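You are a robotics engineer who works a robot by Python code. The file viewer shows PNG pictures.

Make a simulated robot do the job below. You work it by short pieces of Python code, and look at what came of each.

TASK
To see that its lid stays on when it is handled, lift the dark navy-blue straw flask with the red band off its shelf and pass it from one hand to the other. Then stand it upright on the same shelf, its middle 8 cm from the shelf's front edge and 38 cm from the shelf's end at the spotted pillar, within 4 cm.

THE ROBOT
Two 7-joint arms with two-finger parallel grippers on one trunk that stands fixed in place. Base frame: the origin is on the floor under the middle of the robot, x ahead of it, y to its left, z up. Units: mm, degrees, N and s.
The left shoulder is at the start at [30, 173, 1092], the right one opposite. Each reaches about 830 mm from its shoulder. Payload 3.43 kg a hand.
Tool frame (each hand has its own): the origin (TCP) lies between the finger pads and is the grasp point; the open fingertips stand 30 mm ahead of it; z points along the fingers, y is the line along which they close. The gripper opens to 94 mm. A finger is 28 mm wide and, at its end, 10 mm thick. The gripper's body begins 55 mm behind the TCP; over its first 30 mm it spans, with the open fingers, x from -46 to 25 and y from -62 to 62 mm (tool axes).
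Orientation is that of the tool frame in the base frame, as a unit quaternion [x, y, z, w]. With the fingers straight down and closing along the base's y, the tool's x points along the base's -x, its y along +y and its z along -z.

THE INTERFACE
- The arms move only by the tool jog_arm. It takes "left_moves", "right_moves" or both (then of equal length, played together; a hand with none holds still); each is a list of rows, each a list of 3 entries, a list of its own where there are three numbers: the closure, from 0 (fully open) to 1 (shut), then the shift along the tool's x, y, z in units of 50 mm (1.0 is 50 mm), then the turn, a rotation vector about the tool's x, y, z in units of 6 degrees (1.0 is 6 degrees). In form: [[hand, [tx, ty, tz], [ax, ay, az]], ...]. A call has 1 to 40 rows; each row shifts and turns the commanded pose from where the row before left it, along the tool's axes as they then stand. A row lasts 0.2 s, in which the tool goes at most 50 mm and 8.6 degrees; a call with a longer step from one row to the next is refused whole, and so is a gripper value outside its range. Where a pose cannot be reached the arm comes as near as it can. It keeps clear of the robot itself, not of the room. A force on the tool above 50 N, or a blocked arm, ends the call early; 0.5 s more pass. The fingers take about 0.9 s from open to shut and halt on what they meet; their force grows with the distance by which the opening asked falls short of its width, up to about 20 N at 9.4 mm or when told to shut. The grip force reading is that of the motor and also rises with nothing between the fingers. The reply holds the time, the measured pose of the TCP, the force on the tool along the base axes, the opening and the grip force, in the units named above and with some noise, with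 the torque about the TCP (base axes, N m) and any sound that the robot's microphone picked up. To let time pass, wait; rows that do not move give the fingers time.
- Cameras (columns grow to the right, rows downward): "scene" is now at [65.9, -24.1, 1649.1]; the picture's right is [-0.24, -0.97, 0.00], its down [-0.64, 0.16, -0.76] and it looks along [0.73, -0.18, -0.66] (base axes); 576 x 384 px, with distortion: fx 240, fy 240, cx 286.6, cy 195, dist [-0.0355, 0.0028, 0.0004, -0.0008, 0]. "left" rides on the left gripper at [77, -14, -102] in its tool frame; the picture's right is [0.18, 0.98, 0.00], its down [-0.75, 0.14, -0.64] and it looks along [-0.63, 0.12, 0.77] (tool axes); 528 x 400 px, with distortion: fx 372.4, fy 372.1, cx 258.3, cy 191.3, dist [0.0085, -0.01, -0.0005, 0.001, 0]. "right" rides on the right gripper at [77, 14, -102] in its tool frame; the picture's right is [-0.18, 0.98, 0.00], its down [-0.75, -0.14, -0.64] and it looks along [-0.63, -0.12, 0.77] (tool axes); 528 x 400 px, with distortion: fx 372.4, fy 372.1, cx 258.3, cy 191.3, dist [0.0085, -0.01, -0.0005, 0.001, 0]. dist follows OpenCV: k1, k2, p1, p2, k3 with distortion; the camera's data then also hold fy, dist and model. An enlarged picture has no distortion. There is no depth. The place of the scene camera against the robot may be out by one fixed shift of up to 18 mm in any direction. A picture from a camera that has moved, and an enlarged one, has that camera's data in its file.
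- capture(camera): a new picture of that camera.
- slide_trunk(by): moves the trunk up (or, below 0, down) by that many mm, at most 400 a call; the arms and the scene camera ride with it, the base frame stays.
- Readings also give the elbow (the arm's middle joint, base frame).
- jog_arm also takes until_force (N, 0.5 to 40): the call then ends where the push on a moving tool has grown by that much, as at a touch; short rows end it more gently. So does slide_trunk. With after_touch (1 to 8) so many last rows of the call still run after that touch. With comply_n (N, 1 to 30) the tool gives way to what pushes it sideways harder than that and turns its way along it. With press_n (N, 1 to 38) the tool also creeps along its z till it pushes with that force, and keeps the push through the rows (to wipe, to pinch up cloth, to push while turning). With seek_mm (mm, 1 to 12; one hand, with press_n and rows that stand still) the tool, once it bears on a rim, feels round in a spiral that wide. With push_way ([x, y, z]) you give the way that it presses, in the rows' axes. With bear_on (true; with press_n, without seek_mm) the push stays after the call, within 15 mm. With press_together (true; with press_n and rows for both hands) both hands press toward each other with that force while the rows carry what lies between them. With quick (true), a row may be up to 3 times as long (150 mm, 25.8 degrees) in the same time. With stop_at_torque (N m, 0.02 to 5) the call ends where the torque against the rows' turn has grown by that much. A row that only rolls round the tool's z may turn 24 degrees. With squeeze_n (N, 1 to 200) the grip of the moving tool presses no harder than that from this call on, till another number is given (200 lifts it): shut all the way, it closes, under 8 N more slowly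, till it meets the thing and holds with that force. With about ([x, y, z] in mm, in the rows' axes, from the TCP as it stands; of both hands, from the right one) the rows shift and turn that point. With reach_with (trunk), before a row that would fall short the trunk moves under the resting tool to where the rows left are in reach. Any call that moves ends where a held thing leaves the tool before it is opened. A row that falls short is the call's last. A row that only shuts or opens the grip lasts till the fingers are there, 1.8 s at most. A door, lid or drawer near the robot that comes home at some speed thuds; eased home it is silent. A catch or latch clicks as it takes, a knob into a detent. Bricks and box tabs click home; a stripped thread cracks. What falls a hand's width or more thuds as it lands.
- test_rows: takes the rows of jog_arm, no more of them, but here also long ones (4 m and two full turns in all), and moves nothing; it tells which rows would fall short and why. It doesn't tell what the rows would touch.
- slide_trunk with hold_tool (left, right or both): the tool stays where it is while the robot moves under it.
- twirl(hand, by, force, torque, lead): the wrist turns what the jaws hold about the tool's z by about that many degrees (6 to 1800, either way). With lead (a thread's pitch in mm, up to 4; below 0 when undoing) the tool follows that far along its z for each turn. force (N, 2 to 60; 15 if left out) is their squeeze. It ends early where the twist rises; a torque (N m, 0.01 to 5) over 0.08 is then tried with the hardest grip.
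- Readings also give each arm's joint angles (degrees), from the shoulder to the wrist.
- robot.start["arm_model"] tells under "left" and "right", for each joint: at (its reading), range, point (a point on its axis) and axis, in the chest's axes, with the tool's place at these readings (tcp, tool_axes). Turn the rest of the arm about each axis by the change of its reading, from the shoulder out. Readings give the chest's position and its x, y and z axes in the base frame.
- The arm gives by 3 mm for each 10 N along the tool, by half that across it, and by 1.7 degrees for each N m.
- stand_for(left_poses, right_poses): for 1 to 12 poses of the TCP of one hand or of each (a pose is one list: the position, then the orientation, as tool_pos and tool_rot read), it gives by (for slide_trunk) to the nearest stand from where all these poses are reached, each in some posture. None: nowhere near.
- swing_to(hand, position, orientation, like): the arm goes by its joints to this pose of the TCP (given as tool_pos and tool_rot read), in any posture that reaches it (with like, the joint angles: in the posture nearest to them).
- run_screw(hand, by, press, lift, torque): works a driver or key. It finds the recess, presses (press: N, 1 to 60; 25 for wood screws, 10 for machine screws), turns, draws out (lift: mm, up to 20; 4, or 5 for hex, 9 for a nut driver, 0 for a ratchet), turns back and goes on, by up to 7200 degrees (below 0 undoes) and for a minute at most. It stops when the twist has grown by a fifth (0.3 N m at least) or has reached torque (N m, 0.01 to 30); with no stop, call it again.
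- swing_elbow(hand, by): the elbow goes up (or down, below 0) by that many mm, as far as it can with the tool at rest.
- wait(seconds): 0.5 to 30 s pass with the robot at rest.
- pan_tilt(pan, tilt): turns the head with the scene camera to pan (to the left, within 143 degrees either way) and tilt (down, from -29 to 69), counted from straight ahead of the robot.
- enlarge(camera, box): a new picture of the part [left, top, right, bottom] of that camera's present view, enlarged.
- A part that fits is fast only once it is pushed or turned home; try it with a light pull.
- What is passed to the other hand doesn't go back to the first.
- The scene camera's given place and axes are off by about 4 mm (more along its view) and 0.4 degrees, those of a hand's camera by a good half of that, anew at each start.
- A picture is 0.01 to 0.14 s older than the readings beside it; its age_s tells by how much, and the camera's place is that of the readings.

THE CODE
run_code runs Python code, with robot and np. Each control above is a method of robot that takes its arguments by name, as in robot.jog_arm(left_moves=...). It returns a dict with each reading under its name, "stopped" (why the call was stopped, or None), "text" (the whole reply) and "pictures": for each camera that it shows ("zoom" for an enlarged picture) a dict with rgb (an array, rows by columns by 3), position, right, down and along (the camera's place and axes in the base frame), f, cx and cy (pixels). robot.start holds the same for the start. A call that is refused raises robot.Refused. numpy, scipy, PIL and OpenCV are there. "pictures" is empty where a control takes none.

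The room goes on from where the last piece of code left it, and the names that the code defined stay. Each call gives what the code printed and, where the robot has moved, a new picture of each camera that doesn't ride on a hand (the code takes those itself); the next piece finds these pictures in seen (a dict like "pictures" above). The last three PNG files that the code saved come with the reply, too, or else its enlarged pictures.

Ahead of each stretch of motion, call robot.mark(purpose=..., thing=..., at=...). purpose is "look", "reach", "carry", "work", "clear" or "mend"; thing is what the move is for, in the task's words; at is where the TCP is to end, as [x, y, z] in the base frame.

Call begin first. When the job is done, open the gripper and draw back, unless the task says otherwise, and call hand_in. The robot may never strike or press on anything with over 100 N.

Request:
begin()

```text
The code runs in /workdir/runs/start0.
time: 0.0
left_tool_pos: [403.1, 247.9, 1161.9]
left_tool_rot: [0.0, 1.0, 0.0, 0.0]
left_wrist_force: [-0.2, 0.3, 0.0]
left_moment: [0.03, -0.01, 0.02]
left_finger_gap: 94.0
left_gripper_force: 0.0
left_joint angles: [-0.9, 7.1, 3.2, 95.9, -20.7, 79.2, 8.3]
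left_elbow: [103.3, 279.6, 1387.3]
right_tool_pos: [476.3, -146.1, 1120.3]
right_tool_rot: [0.0, 1.0, 0.0, 0.0]
right_wrist_force: [0.2, 0.1, 0.0]
right_moment: [-0.01, 0.0, -0.02]
right_finger_gap: 93.7
right_gripper_force: 0.0
right_joint angles: [-12.7, 24.7, 0.7, 85.3, -20.4, 75.8, 19.5]
right_elbow: [191.5, -234.0, 1367.0]
trunk travel left (down, up): [-209.0, 201.0]
chest position: [0.7, 1.0, 1092.9]
chest axes: [[1.0, -0.0002, 0.0], [0.0002, 1.0, 0.0], [0.0, 0.0, 1.0]]
head pan, tilt: [-14.2, 41.0]
at 0 s; pictures: scene
```

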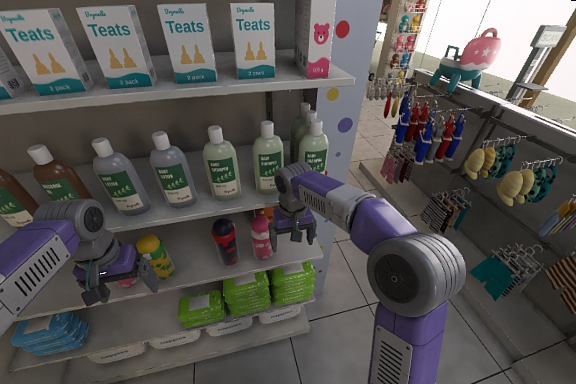

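```python
import json
print({k:(v if k not in('pictures','text') else None) for k,v in robot.start.items()})
from PIL import Image
def save(p,name,scale=1):
    im=Image.fromarray(np.asarray(p['rgb']).astype(np.uint8))
    if scale!=1: im=im.resize((int(im.width*scale),int(im.height*scale)),Image.BICUBIC)
    im.save(name)
r=robot.capture(camera='scene'); S0=r['pictures']['scene']
print({k:v for k,v in S0.items() if k!='rgb'})
save(S0,'s0.png',2.5)
r=robot.enlarge(camera='scene',box=[180,180,340,300]); Z0=r['pictures']['zoom']; print({k:(v if k!='rgb' else v.shape) for k,v in Z0.items()})
save(Z0,'z0.png')
```

```text
{'stopped': None, 'text': None, 'time': 0.0, 'left_tool_pos': [403.1, 247.9, 1161.9], 'left_tool_rot': [0.0, 1.0, 0.0, 0.0], 'left_wrist_force': [-0.2, 0.3, 0.0], 'left_moment': [0.03, -0.01, 0.02], 'left_finger_gap': 94.0, 'left_gripper_force': 0.0, 'left_joint angles': [-0.9, 7.1, 3.2, 95.9, -20.7, 79.2, 8.3], 'left_elbow': [103.3, 279.6, 1387.3], 'right_tool_pos': [476.3, -146.1, 1120.3], 'right_tool_rot': [0.0, 1.0, 0.0, 0.0], 'right_wrist_force': [0.2, 0.1, 0.0], 'right_moment': [-0.01, 0.0, -0.02], 'right_finger_gap': 93.7, 'right_gripper_force': 0.0, 'right_joint angles': [-12.7, 24.7, 0.7, 85.3, -20.4, 75.8, 19.5], 'right_elbow': [191.5, -234.0, 1367.0], 'trunk travel left (down, up)': [-209.0, 201.0], 'chest position': [0.7, 1.0, 1092.9], 'chest axes': [[1.0, -0.0002, 0.0], [0.0002, 1.0, 0.0], [0.0, 0.0, 1.0]], 'head pan, tilt': [-14.2, 41.0], 'pictures': None, 'arm_model': {'left': {'at': [-0.91, 7.09, 3.17, 95.86, -20.74, 79.22, 8.34], 'range': [[-129.0, 129.0], [-84.0, 118.0], [-147.0, 147.0], [2.0, 147.0], [-164.0, 164.0], [-115.0, 115.0], [-172.0, 172.0]], 'point': [[30.0, 119.2, -148.5], [30.0, 173.4, 0.0], [41.9, 206.2, 90.2], [104.9, 278.7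, 297.5], [205.5, 276.6, 312.4], [402.2, 247.7, 274.7], [402.2, 247.6, 204.7]], 'axis': [[0.0, 0.3429, 0.9394], [0.0158, 0.9393, -0.3429], [-0.1235, -0.3384, -0.9329], [0.0708, 0.9347, -0.3485], [-0.9721, 0.143, 0.1862], [0.1455, 0.9894, -0.0005], [-0.0007, 0.0007, 1.0]], 'slides': [False, False, False, False, False, False, False], 'tcp': [402.3, 247.5, 69.7], 'tool_axes': [[-1.0, 0.0004, -0.0007], [0.0004, 1.0, -0.0007], [0.0007, -0.0007, -1.0]]}, 'right': {'at': [-12.74, 24.65, 0.69, 85.33, -20.42, 75.76, 19.46], 'range': [[-129.0, 129.0], [-84.0, 118.0], [-147.0, 147.0], [2.0, 147.0], [-164.0, 164.0], [-115.0, 115.0], [-172.0, 172.0]], 'point': [[30.0, -119.2, -148.5], [30.0, -173.4, 0.0], [69.4, -195.2, 85.6], [192.5, -233.9, 274.1], [291.4, -212.1, 282.9], [476.4, -146.8, 233.1], [476.4, -146.8, 163.1]], 'axis': [[0.0, 0.3429, -0.9394], [-0.2205, 0.9163, 0.3345], [0.4069, -0.2253, 0.8853], [-0.2311, 0.9122, 0.3383], [0.914, 0.3228, -0.246], [-0.333, 0.9429, 0.0001], [0.0, 0.0001, -1.0]], 'slides': [False, False, False, False, False, False, False], 'tcp': [476.4, -146.8, 28.1], 'tool_axes': [[-1.0, 0.0002, 0.0], [0.0002, 1.0, 0.0001], [0.0, 0.0001, -1.0]]}}}
{'position': array([  65.9,  -24.1, 1649.1]), 'right': array([-0.2447, -0.9696,  0.    ]), 'down': array([-0.6356,  0.1604, -0.7552]), 'along': array([ 0.7322, -0.1848, -0.6555]), 'f': 240.0, 'cx': 286.6, 'cy': 195.0, 'fy': 240.0, 'dist': array([-0.0355,  0.0028,  0.0004, -0.0008,  0.    ]), 'model': 'radial', 'age_s': 0.127}
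{'position': array([  65.9,  -24.1, 1649.1]), 'right': array([-0.2447, -0.9696,  0.    ]), 'down': array([-0.6356,  0.1604, -0.7552]), 'along': array([ 0.7322, -0.1848, -0.6555]), 'f': 758.9, 'cx': 373.3, 'cy': 47.8, 'age_s': 0.127, 'rgb': (384, 576, 3)}
at 0 s; pictures: s0.png, z0.png
```

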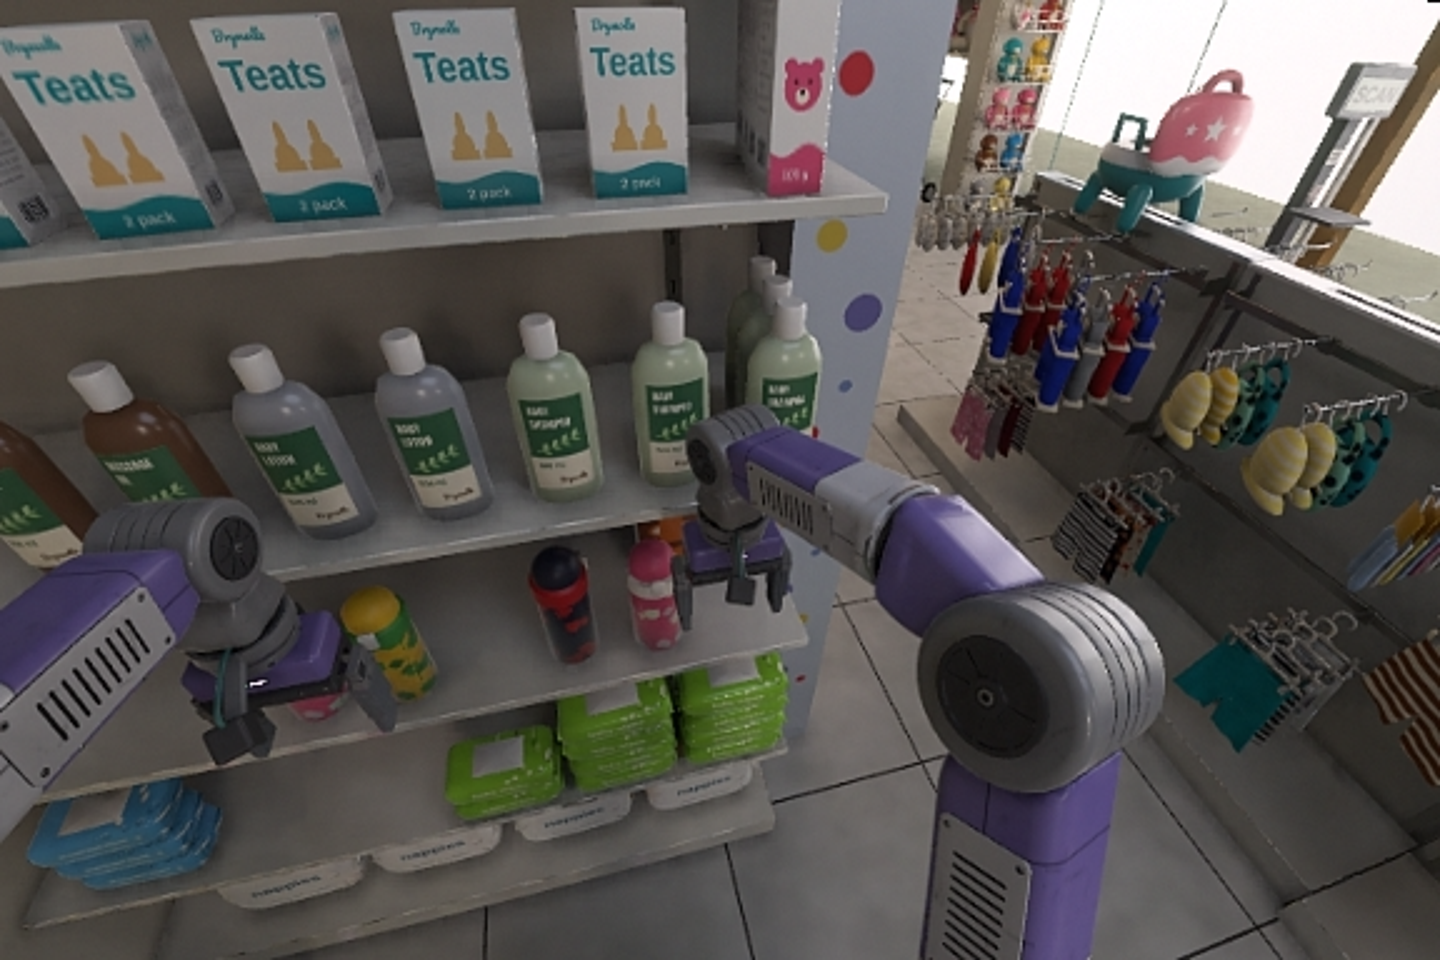

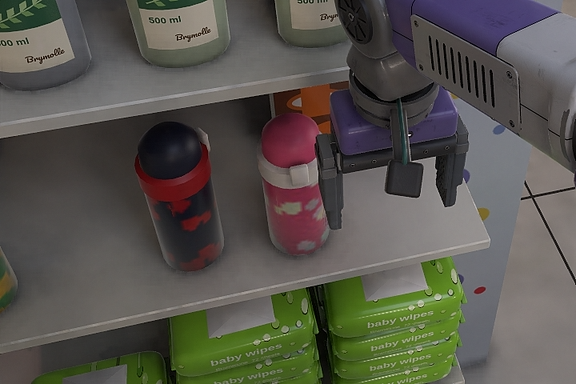

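```python
L0=robot.capture(camera='left')['pictures']['left']; R0=robot.capture(camera='right')['pictures']['right']
for p in (L0,R0): print({k:v for k,v in p.items() if k!='rgb'})
save(L0,'l0.png',2.5); save(R0,'r0.png',2.5)
```

```text
{'position': array([ 326. ,  231.9, 1263.1]), 'right': array([-0.1827,  0.9832, -0.0011]), 'down': array([0.7535, 0.1407, 0.6421]), 'along': array([ 0.6315,  0.1165, -0.7665]), 'f': 372.4, 'cx': 258.3, 'cy': 191.3, 'fy': 372.1, 'dist': array([ 0.0085, -0.01  , -0.0005,  0.001 ,  0.    ]), 'model': 'radial', 'age_s': 0.12}
{'position': array([ 400.1, -133.1, 1222.4]), 'right': array([ 0.1841,  0.9829, -0.0012]), 'down': array([ 0.754 , -0.1405,  0.6417]), 'along': array([ 0.6306, -0.1191, -0.7669]), 'f': 372.4, 'cx': 258.3, 'cy': 191.3, 'fy': 372.1, 'dist': array([ 0.0085, -0.01  , -0.0005,  0.001 ,  0.    ]), 'model': 'radial', 'age_s': 0.101}
at 0 s; pictures: l0.png, r0.png
```

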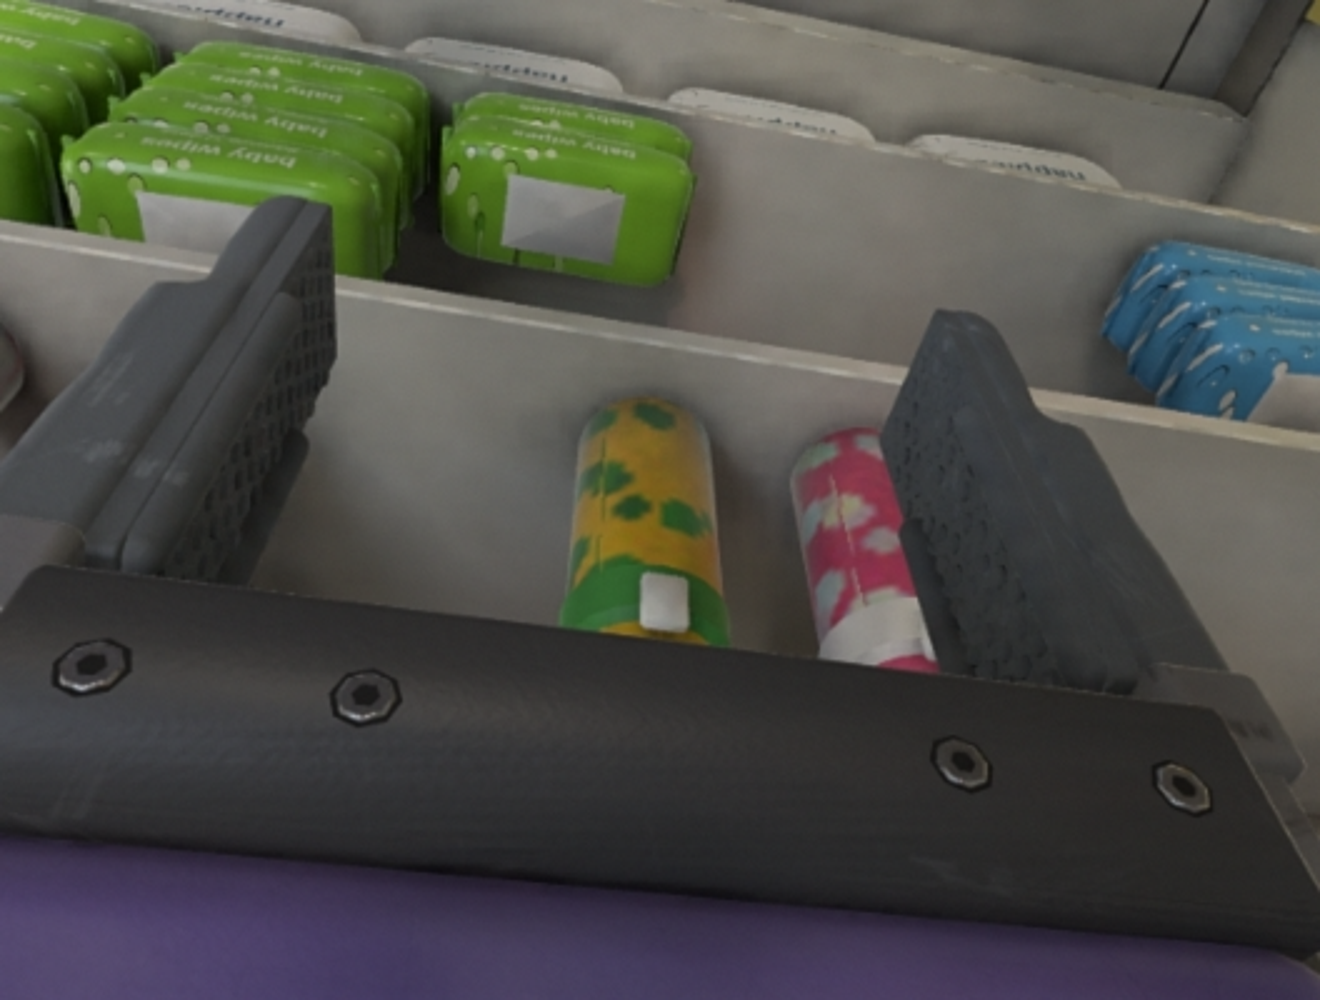

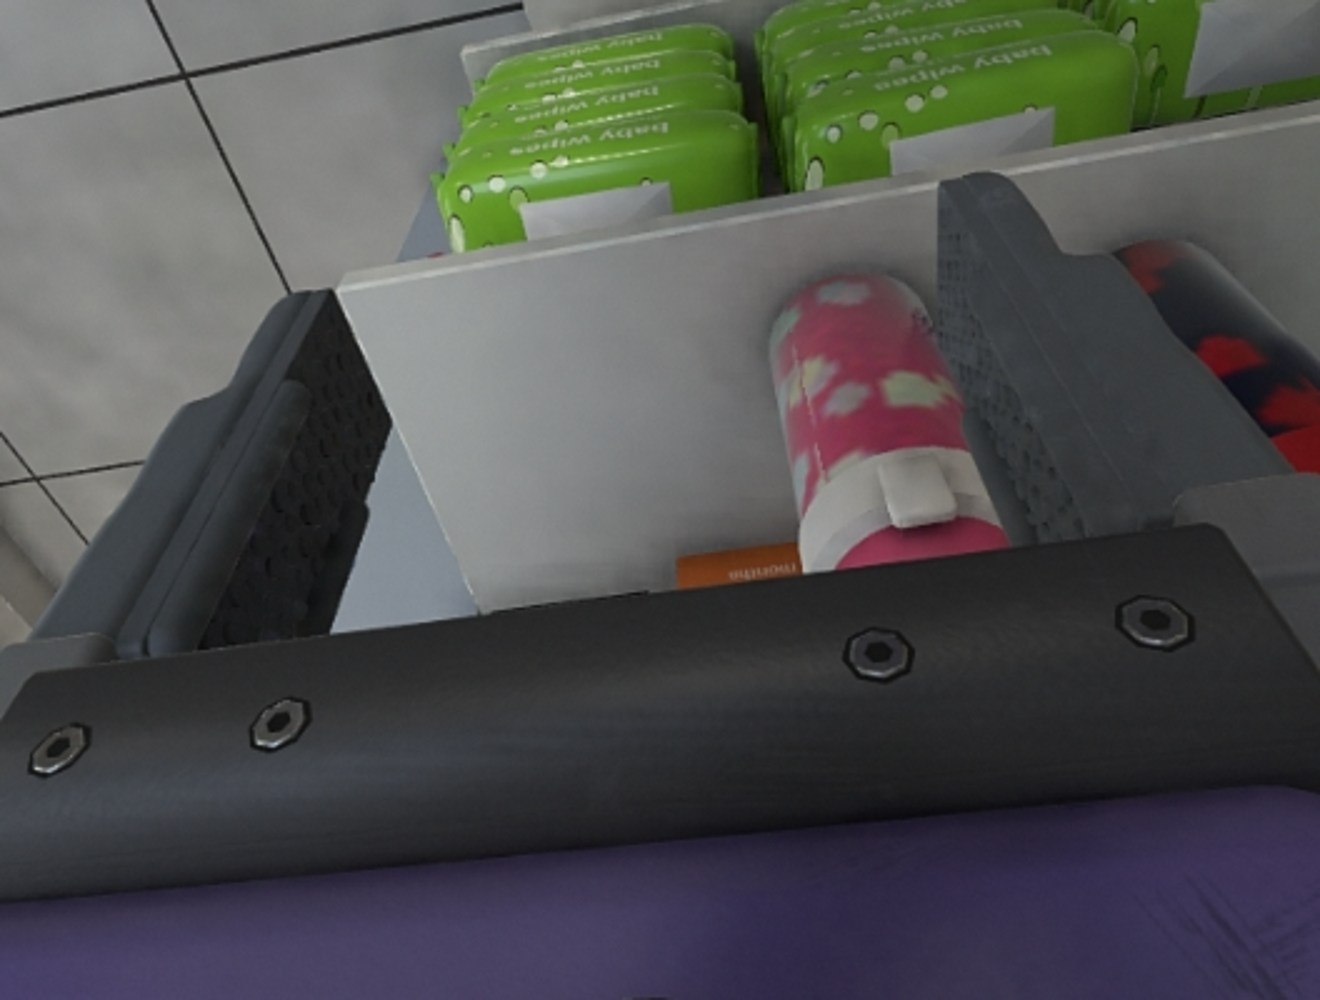

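```python
import cv2
def ray(p,u,v):
    f=p['f']; fy=p.get('fy',f)
    if 'dist' in p and p['dist'] is not None:
        K=np.array([[f,0,p['cx']],[0,fy,p['cy']],[0,0,1]])
        x,y=cv2.undistortPoints(np.array([[[u,v]]],float),K,np.array(p['dist'],float))[0,0]
    else: x,y=(u-p['cx'])/f,(v-p['cy'])/fy
    d=np.array(p['right'])*x+np.array(p['down'])*y+np.array(p['along'])
    return np.array(p['position'],float),d/np.linalg.norm(d)
def proj(p,X):
    X=np.atleast_2d(np.array(X,float))-p['position']
    c=np.stack([X@p['right'],X@p['down'],X@p['along']],1)
    f=p['f']; fy=p.get('fy',f)
    K=np.array([[f,0,p['cx']],[0,fy,p['cy']],[0,0,1]])
    d=np.array(p['dist'],float) if 'dist' in p else np.zeros(5)
    return cv2.projectPoints(c,np.zeros(3),np.zeros(3),K,d)[0][:,0]
def tri(*rays):
    A=np.zeros((3,3));b=np.zeros(3)
    for o,d in rays:
        M=np.eye(3)-np.outer(d,d);A+=M;b+=M@o
    X=np.linalg.solve(A,b)
    return X,[round(float(np.linalg.norm(np.cross(X-o,d))),1) for o,d in rays]
def hit(r,val,ax=2):
    o,d=r; return o+d*(val-o[ax])/d[ax]
def zoom(cam,box,name,scale=2):
    z=robot.enlarge(camera=cam,box=box)['pictures']['zoom']; save(z,name,scale); print(name,z['rgb'].shape,z['f']); return z
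Za=zoom('scene',[250,220,346,284],'za.png')
Zb=zoom('right',[100,85,232,185],'zb.png')
Zc=zoom('scene',[185,208,281,272],'zc.png')
```

```text
za.png (384, 576, 3) 1425.2
zb.png (399, 528, 3) 1485.9
zc.png (384, 576, 3) 1425.2
at 0 s; pictures: za.png, zb.png, zc.png
```

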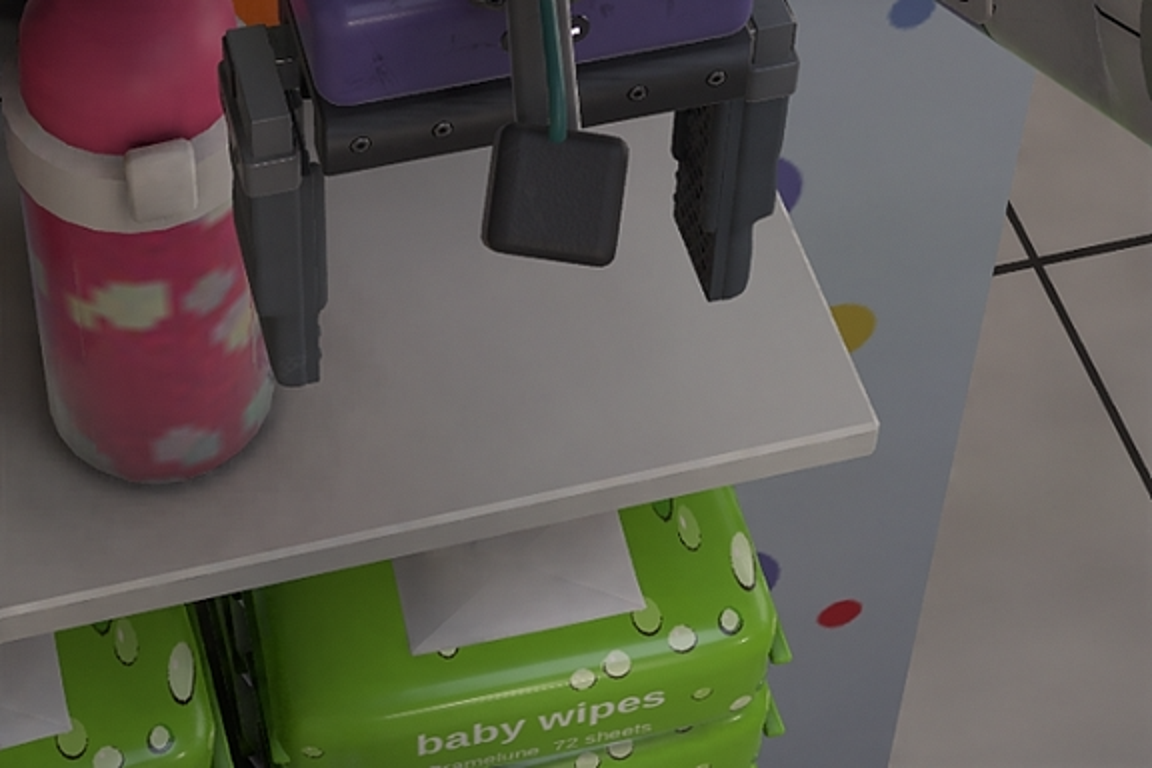

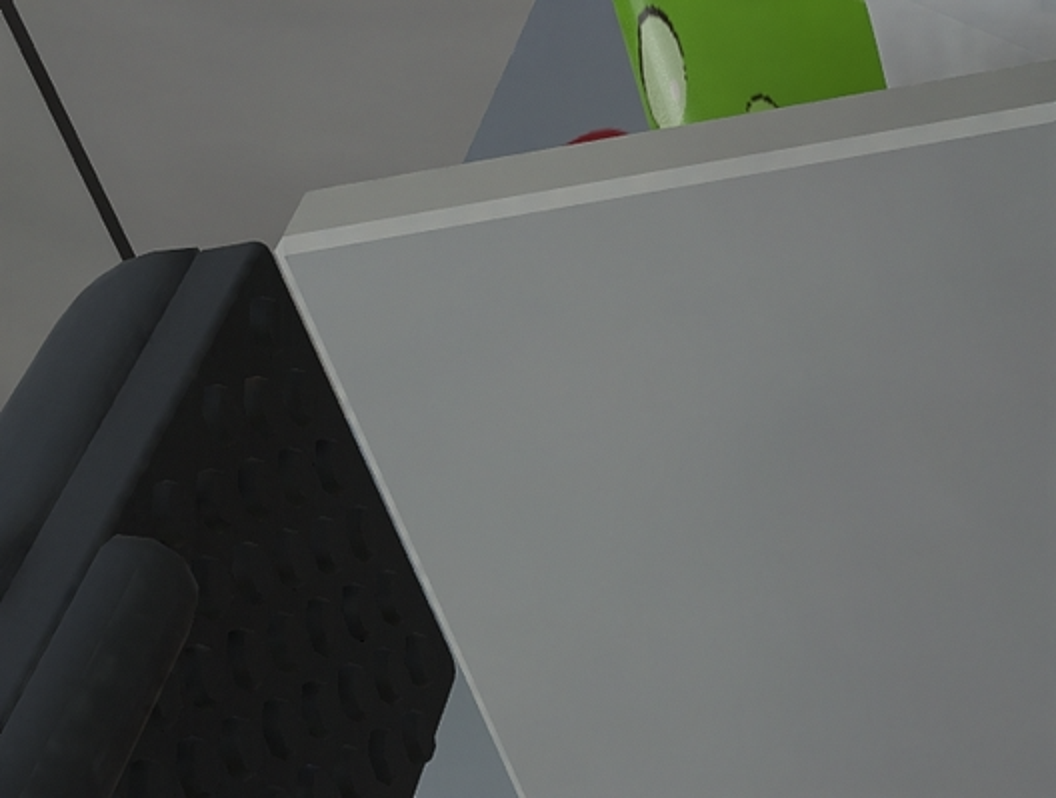

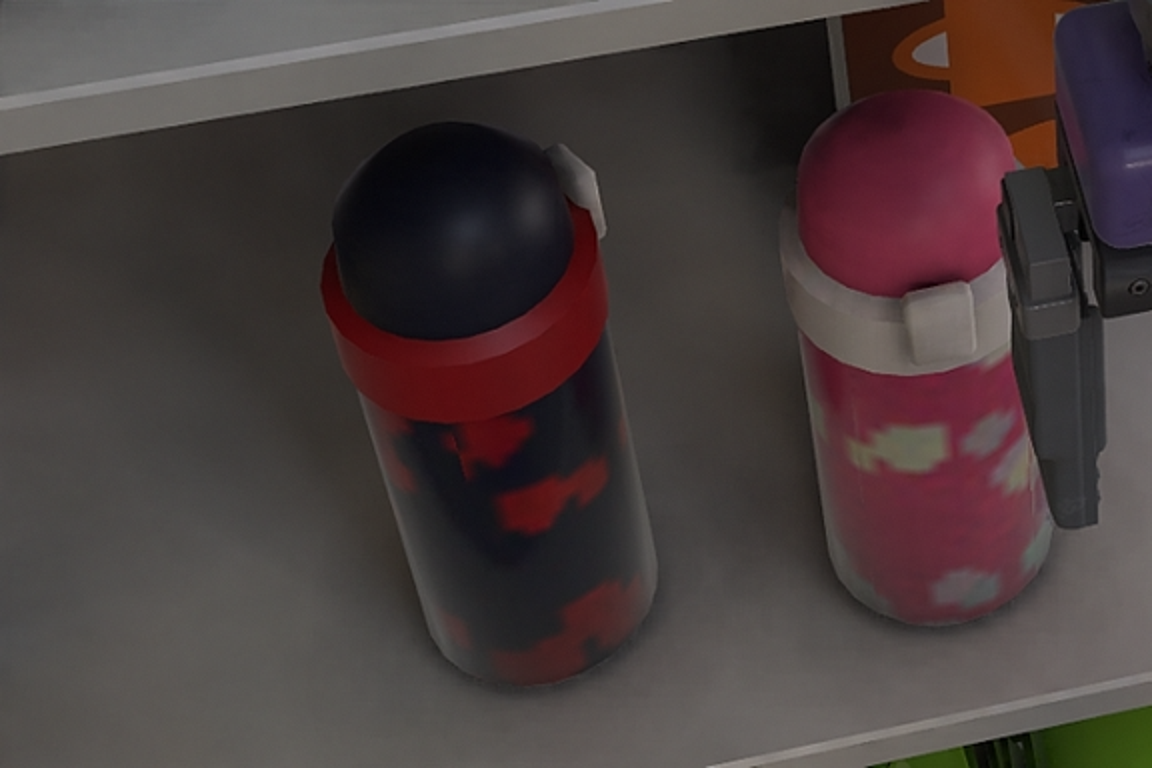

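```python
def rs(p,u,v,s=2): return ray(p,(u+.5)/s-.5,(v+.5)/s-.5)
np.set_printoptions(precision=1,suppress=True)
print('corner',tri(rs(Za,874,420),rs(Zb,286,256)))
print('corner low',tri(rs(Za,873,454),rs(Zb,306,192)))
print('tile',tri(rs(Za,1035,262),rs(R0,185,76,2.5)), hit(rs(Za,1035,262),0),hit(rs(R0,185,76,2.5),0))
print('label',tri(rs(Za,413,654),rs(R0,668,183,2.5)),tri(rs(Za,645,608),rs(R0,521,204,2.5)))
print('button',tri(rs(Za,163,185),rs(R0,917,487,2.5)))
print('label3 LR',tri(rs(L0,503,246,2.5),rs(R0,1185,97,2.5)),tri(rs(L0,503,246,2.5),rs(R0,1185,97,2.5),rs(S0,521,736,2.5)))
Zd=zoom('scene',[160,262,274,338],'zd.png')
Ze=zoom('left',[150,10,310,131],'ze.png')
Zf=zoom('right',[350,0,528,135],'zf.png')
```

```text
corner (array([ 569.6, -300.3,  856.9]), [2.6, 2.6])
corner low (array([ 570. , -302.5,  836.6]), [2.8, 2.8])
tile (array([ 433.4, -234.4, 1096.8]), [31.9, 31.9]) [1208.3 -754.7    0. ] [ 649.9 -771.8    0. ]
label (array([ 624.6, -158.8,  675.7]), [4.0, 4.0]) (array([ 607.5, -243.1,  704.3]), [3.8, 3.8])
button (array([626.2, -79.1, 972.9]), [0.1, 0.1])
label3 LR (array([668. , 180.2, 584.6]), [2.5, 2.5]) (array([667.4, 186. , 585.3]), [6.0, 6.4, 11.0])
zd.png (384, 576, 3) 1169.9
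ze.png (399, 528, 3) 1229.3
zf.png (399, 528, 3) 1102.9
at 0 s; pictures: zd.png, ze.png, zf.png
```

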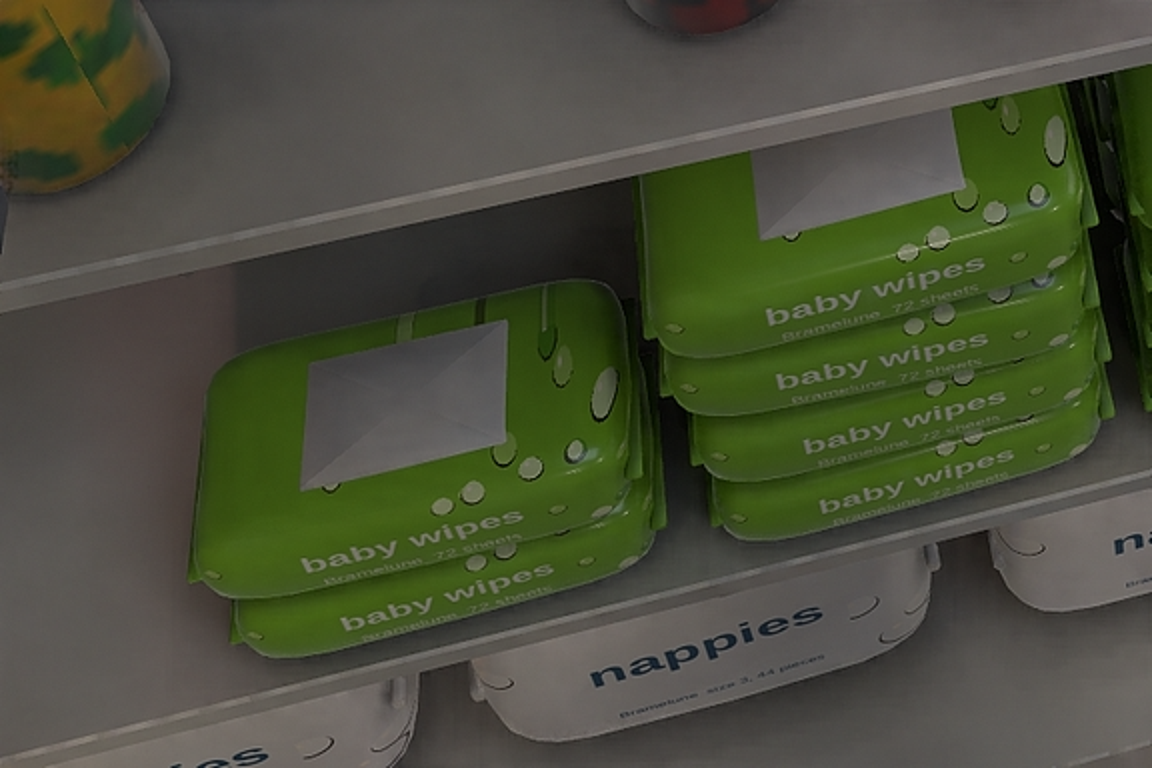

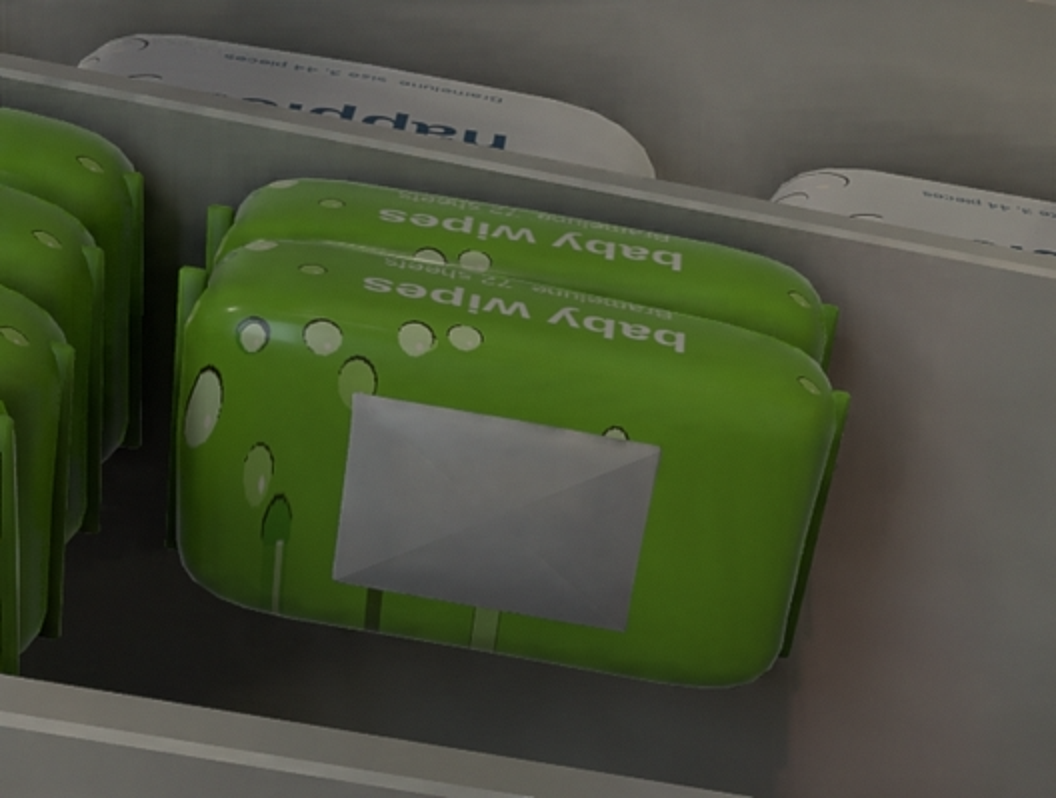

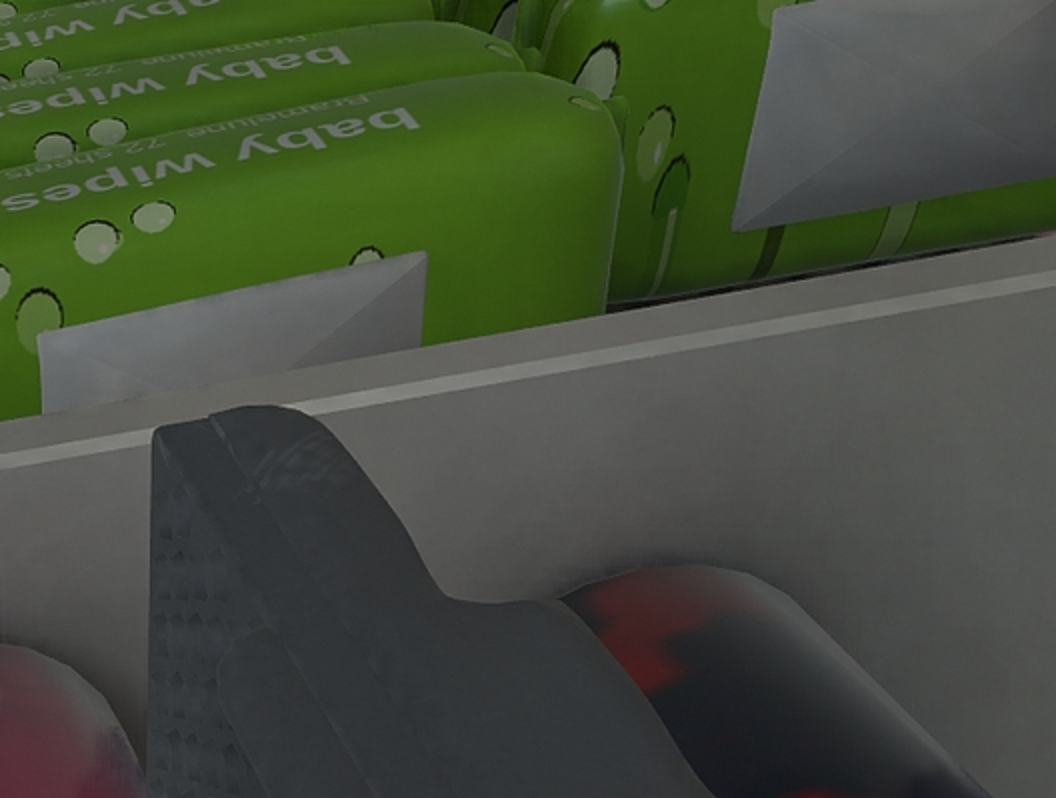

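```python
Zg=zoom('scene',[66,222,192,306],'zg.png')
Zh=zoom('scene',[100,160,310,300],'zh.png')
Zi=zoom('left',[200,130,400,281],'zi.png')
```

```text
zg.png (384, 576, 3) 1037.3
zh.png (384, 576, 3) 641.7
zi.png (399, 528, 3) 983.6
at 0 s; pictures: zg.png, zh.png, zi.png
```

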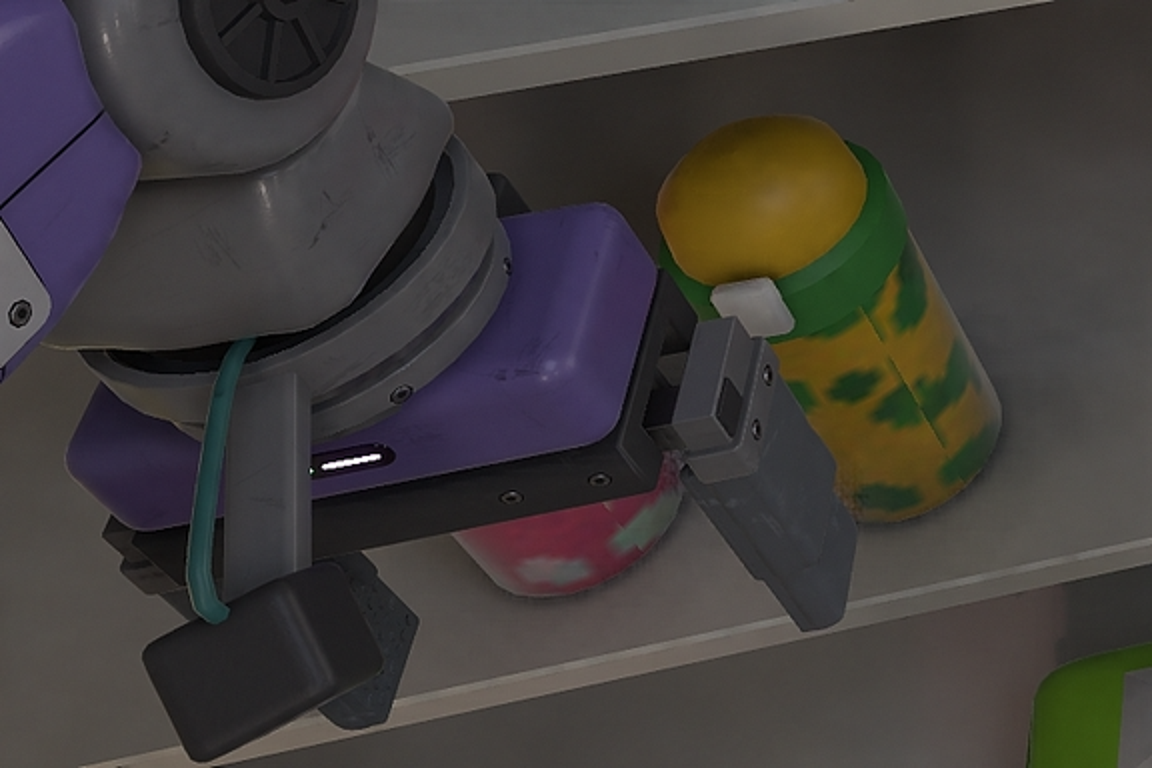

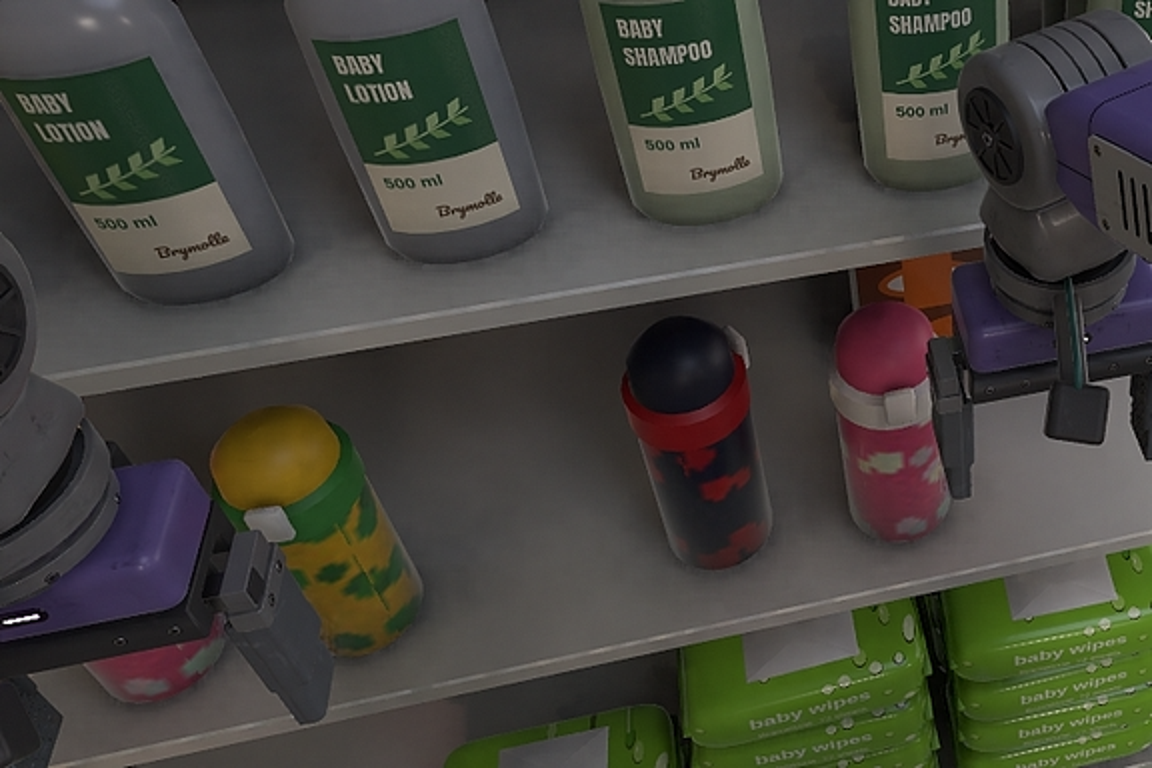

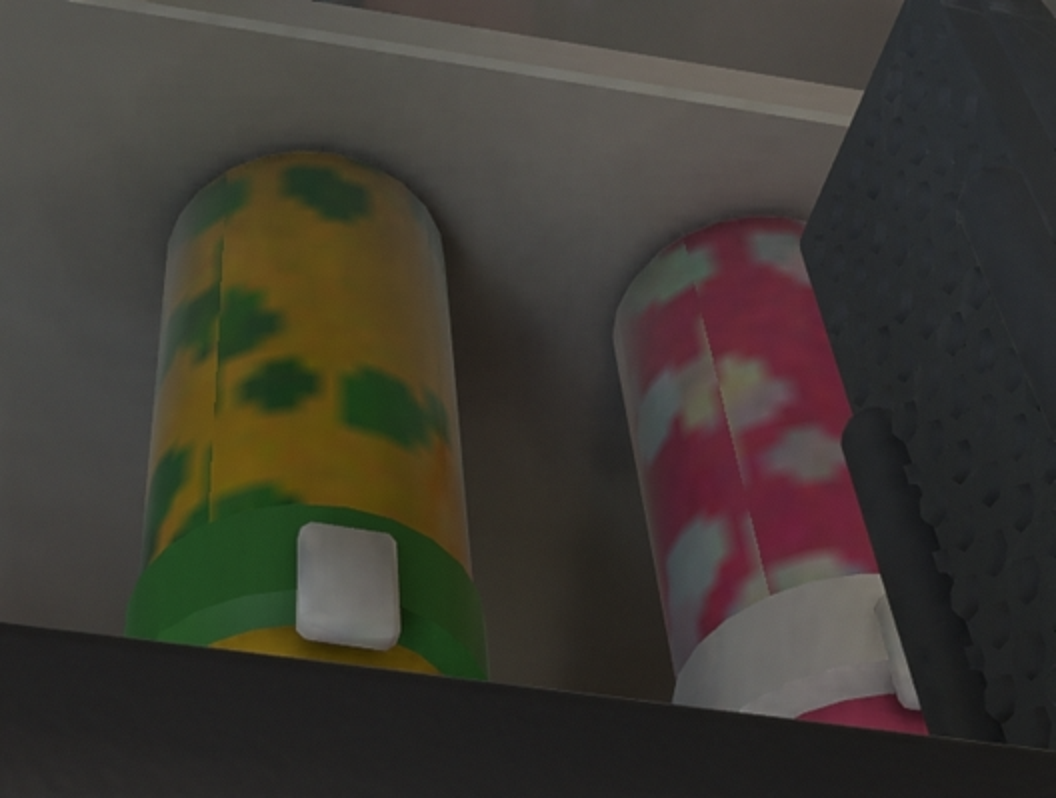

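```python
from scipy.optimize import least_squares
from scipy.spatial.transform import Rotation as Rot, Slerp
S,Lc,Rc=0,1,2
def o(c,p,u,v,s=2): return (c,)+rs(p,u,v,s)+(1.0/p['f']*(1.0 if p['f']>500 else .7),)
pts={
'A':[o(S,Zd,508,319),o(Lc,Ze,332,580),o(Rc,Zf,732,231)],
'B':[o(S,Zd,506,443),o(Lc,Ze,353,393),o(Rc,Zf,773,8)],
'C':[o(S,Zd,300,491),o(Lc,Ze,660,446)],
'D':[o(S,Zd,309,362),o(Lc,Ze,625,632)],
'E':[o(S,Zd,760,240),o(Rc,Zf,427,251)],
'F':[o(S,Zd,966,189),o(Rc,Zf,37,335),o(Lc,L0,137,192,2.5)],
'G':[o(S,Zd,908,253),o(Rc,Zf,153,217),o(Lc,L0,182,168,2.5)],
'corner':[o(S,Za,874,420),o(Rc,Zb,286,256)],
'cornerlow':[o(S,Za,873,454),o(Rc,Zb,306,192)],
'l1':[o(S,Za,413,654),o(Rc,R0,668,183,2.5)],
'l2':[o(S,Za,645,608),o(Rc,R0,521,204,2.5)],
'btn':[o(S,Za,163,185),o(Rc,R0,917,487,2.5)],
'rs1':[o(S,Za,716,77),o(Rc,R0,60,749,2.5)],
'rs2':[o(S,Za,638,93),o(Rc,R0,280,723,2.5)],
'rs3':[o(S,Za,443,129),o(Rc,R0,878,653,2.5)],
'rs4':[o(S,Za,362,144),o(Rc,R0,1155,621,2.5)],
'ls1':[o(S,Zg,598,480),o(Lc,L0,92,666,2.5)],
'ls2':[o(S,Zg,511,497),o(Lc,L0,365,696,2.5)],
'yseam':[o(S,Zg,864,308),o(Lc,Zi,210,520)],
'yspot':[o(S,Zg,856,385),o(Lc,Zi,280,385)],
}
edge=[o(S,Za,0,607),o(S,Za,874,420),o(S,Zd,0,282),o(S,Zg,1151,537),o(S,Zg,400,701),o(Rc,Zb,1055,121),o(Rc,Zf,1055,285),o(Rc,Zf,0,469),o(Lc,Ze,0,726),o(Lc,Zi,845,126),o(Lc,Zi,70,2)]
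names=list(pts)
X0=np.array([tri(*[(a[1],a[2]) for a in pts[n]])[0] for n in names])
def cor(a,cam):
    c=cam[a[0]]; return a[1]+c[:3],Rot.from_rotvec(np.radians(c[3:])).apply(a[2])
def res(v):
    cam=v[:18].reshape(3,6); e=v[18]; X=v[19:].reshape(-1,3); r=[]
    r+=list(cam[0]/[10,10,10,.3,.3,.3])+list(cam[1]/[2,2,2,.2,.2,.2])+list(cam[2]/[2,2,2,.2,.2,.2])
    for n,x in zip(names,X):
        for a in pts[n]:
            oo,d=cor(a,cam); w=x-oo; r+=list(np.cross(w/np.linalg.norm(w),d)/a[3])
    P=dict(zip(names,X)); c=P['corner']; u=np.array([np.sin(e),np.cos(e),0])
    for a in edge:
        oo,d=cor(a,cam); n=np.cross(c-oo,u); n/=np.linalg.norm(n); r.append(n@d/a[3])
    tr=np.array([476.4,-146.3,1120.5]); tl=np.array([403,247.9,1162.1])
    r+=list((P['rs1']-tr-(P['ls1']-tl))/1.)+list((P['rs2']-tr-(P['ls2']-tl))/1.)
    r+=[((P['rs1']+P['rs4'])/2-tr)[1]/.7,(P['rs1'][0]-tr[0]+25)/2,(P['rs4'][0]-tr[0]+25)/2]
    return np.array(r)
sol=least_squares(res,np.r_[np.zeros(19),X0.ravel()],loss='soft_l1')
cam=sol.x[:18].reshape(3,6); np.set_printoptions(precision=2); print(cam,sol.cost,np.degrees(sol.x[18]))
P=dict(zip(names,sol.x[19:].reshape(-1,3)))
for n in P: print(n,P[n])
```

```text
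[[ 0.7  -0.18 -5.17 -0.39 -0.15 -0.02]
 [-1.17  2.76 -0.55  0.15  0.16  0.02]
 [ 0.38  1.61  0.76  0.1  -0.03 -0.04]] 5.884086728505176 0.037119388030743695
A [668.4  183.78 581.86]
B [610.29 184.81 580.93]
C [608.61 272.78 584.21]
D [668.17 272.24 583.87]
E [609.28  55.64 703.83]
F [612.61 -32.86 702.74]
G [592.12  -4.94 697.83]
corner [ 580.86 -309.41  838.32]
cornerlow [ 580.66 -311.4   818.48]
l1 [ 613.46 -158.38  700.99]
l2 [ 606.92 -244.29  708.17]
btn [607.72 -81.77 994.74]
rs1 [ 451.68 -185.86 1182.63]
rs2 [ 451.75 -168.3  1182.54]
rs3 [ 451.96 -125.24 1182.44]
rs4 [ 451.74 -107.56 1182.67]
ls1 [ 378.34  208.27 1224.07]
ls2 [ 378.32  225.58 1224.09]
yseam [623.21 269.34 967.99]
yspot [615.78 282.82 930.58]
at 0 s; pictures: none, as the robot has not moved
```

```python
def fix(p,c):
    q=dict(p); R=Rot.from_rotvec(np.radians(cam[c][3:])); q['position']=p['position']+cam[c][:3]
    for k in('right','down','along'): q[k]=R.apply(p[k])
    return q
zs=838.3
Zc_,Zh_,Zg_,Za_,S0_=[fix(p,0) for p in (Zc,Zh,Zg,Za,S0)]; Zi_=fix(Zi,1); L0_=fix(L0,1); R0_=fix(R0,2); Zf_=fix(Zf,2)
def cylfit(rays,x0):
    def r(v):
        out=[]
        for oo,d in rays:
            n=np.array([-d[1],d[0]]);n/=np.linalg.norm(n); out.append(abs(n@(v[:2]-oo[:2]))-v[2])
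        return out
    s=least_squares(r,x0); return s.x,s.fun
print('navy',cylfit([rs(Zc_,360,400),rs(Zc_,427,620),rs(Zc_,611,335),rs(Zc_,657,570),rs(Zf_,800,604),rs(Zf_,980,788),rs(L0_,22,383,2.5)],[650,30,33]))
print('pink',cylfit([rs(Zc_,801,345),rs(Zc_,827,550),rs(Za_,273,390),rs(R0_,770,345,2.5),rs(R0_,800,510,2.5),rs(R0_,945,355,2.5)],[650,-80,33]))
print('yellow',cylfit([rs(Zg_,915,240),rs(Zg_,998,398),rs(Zi_,167,250),rs(Zi_,143,555),rs(Zi_,443,250),rs(Zi_,470,560)],[650,290,33]))
print('navy foot',[hit(rs(Zc_,u,v),zs+2) for u,v in[(440,650),(480,678),(530,686),(590,668),(640,628)]])
print('upper edge',[hit(rs(Zh_,u,v),581,0) for u,v in[(60,376),(970,223)]],'low',[hit(rs(Zh_,u,v),579,0) for u,v in[(90,394),(970,249)]])
print('top shelf corner',hit(rs(S0_,886,195,2.5),581,0))
```

```text
navy (array([632.49,  42.99,  34.95]), array([ 6.62,  6.44, -4.22, -4.94, -7.94, -8.56, 12.61]))
pink (array([651.46, -79.58,  37.46]), array([-0.3 ,  0.52,  0.38, -0.51,  0.14, -0.22]))
yellow (array([649.12, 294.87,  37.41]), array([ 0.29, -0.29,  0.3 , -0.3 ,  0.06, -0.06]))
navy foot [array([642.85,  85.96, 840.3 ]), array([629.13,  73.94, 840.3 ]), array([622.26,  58.53, 840.3 ]), array([624.33,  39.28, 840.3 ]), array([635.57,  22.17, 840.3 ])]
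upper edge [array([ 581.  ,  325.23, 1167.99]), array([ 581.  , -125.79, 1170.59])] low [array([ 579.  ,  317.22, 1154.7 ]), array([ 579.  , -124.95, 1152.99])]
top shelf corner [ 581.   -309.81 1498.96]
at 0 s; pictures: none, as the robot has not moved
```

```python
nv,fun=cylfit([rs(Zc_,360,400),rs(Zc_,427,620),rs(Zc_,611,335),rs(Zc_,657,570),rs(Zf_,800,604),rs(Zf_,980,788),rs(L0_,22,383,2.5)],[660,52,37]); print(nv,fun)
from PIL import ImageDraw
def overlay(p,circles,name,s=2,pts=()):
    im=Image.fromarray(p['rgb'].astype(np.uint8)); im=im.resize((int(im.width*s),int(im.height*s)),Image.BICUBIC); d=ImageDraw.Draw(im)
    t=np.linspace(0,2*np.pi,60)
    for (x,y,z,r) in circles:
        uv=(proj(p,np.stack([x+r*np.cos(t),y+r*np.sin(t),z+0*t],1))+.5)*s-.5
        d.line([tuple(a) for a in uv],fill=(0,255,0))
    for X in pts:
        u,v=(proj(p,X)[0]+.5)*s-.5; d.ellipse([u-3,v-3,u+3,v+3],outline=(255,255,0))
    im.save(name)
x,y,r=nv
for nm,u,v,rr in [('band low',455,422,40),('band top',440,364,40),('dome foot',440,339,34),('button top',562,147,0)]:
    print(nm,hit(rs(Zc_,u,v),x-rr,0))
overlay(Zc_,[(x,y,zs+4,r),(x,y,zs+136,40),(x,y,zs+157,40),(x,y,zs+165,34),(659,69,zs,37)],'ov.png',pts=[[x,y,zs+h] for h in(180,190,200,210)])
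```

```text
[632.49  42.99  34.95] [ 6.62  6.44 -4.22 -4.94 -7.94 -8.56 12.61]
band low [ 592.49   55.19 1011.97]
band top [ 592.49   55.03 1036.85]
dome foot [ 598.49   54.24 1039.97]
button top [ 632.49   14.89 1070.09]
at 0 s; pictures: ov.png
```

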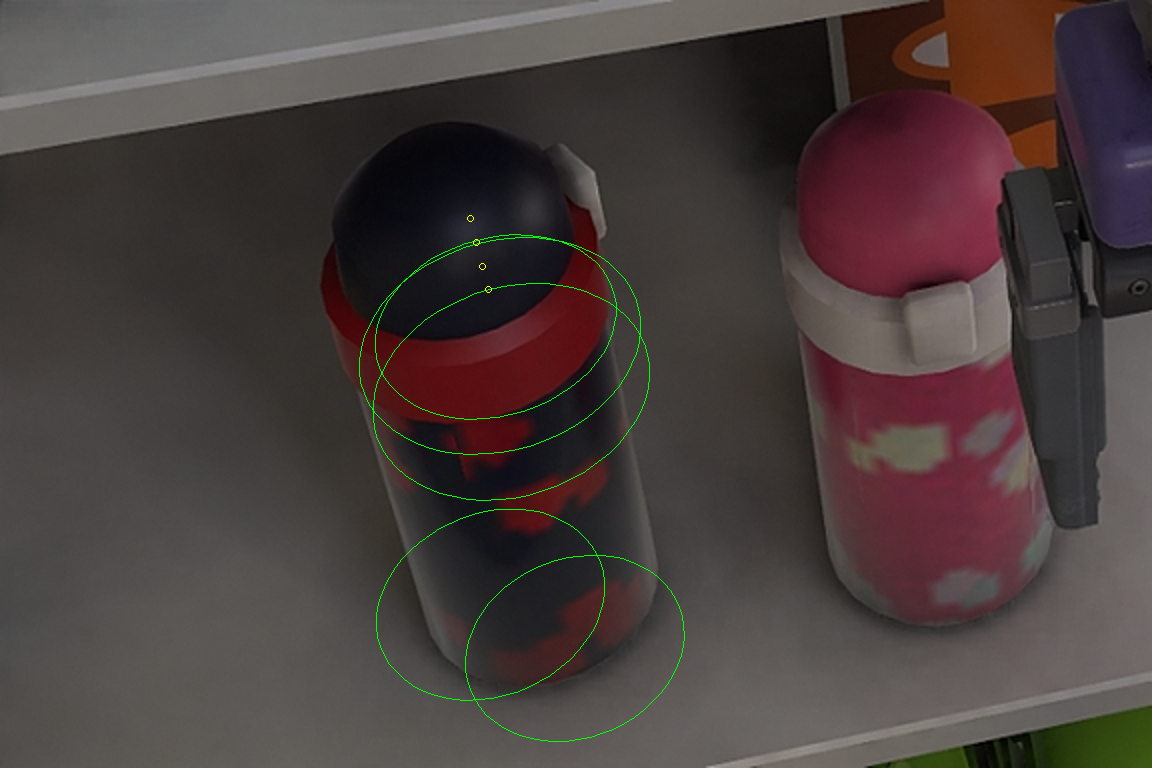

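```python
nv,fun=cylfit([rs(Zc_,360,400),rs(Zc_,427,620),rs(Zc_,611,335),rs(Zc_,657,570),rs(Zf_,800,604),rs(Zf_,980,788)],[660,52,37]); print(nv,fun)
x,y,r=nv
for nm,u,v,rr in [('band low',455,422,40),('band top',440,364,40),('dome foot',440,339,34),('button top',562,147,-15)]:
    print(nm,hit(rs(Zc_,u,v),x-rr,0)-[0,0,zs])
overlay(Zc_,[(x,y,zs+6,r),(x,y,zs+146,40),(x,y,zs+172,40),(x,y,zs+177,34),(x,y,zs+200,29)],'ov.png',pts=[[x,y,zs+h] for h in(190,200,210,220,230)])
```

```text
[658.66  51.97  37.63] [ 0.09 -0.09  0.38 -0.38  0.34 -0.34]
band low [618.66  59.14 142.23]
band top [618.66  58.98 168.34]
dome foot [624.66  58.11 171.96]
button top [673.66  17.74 190.04]
at 0 s; pictures: ov.png
```

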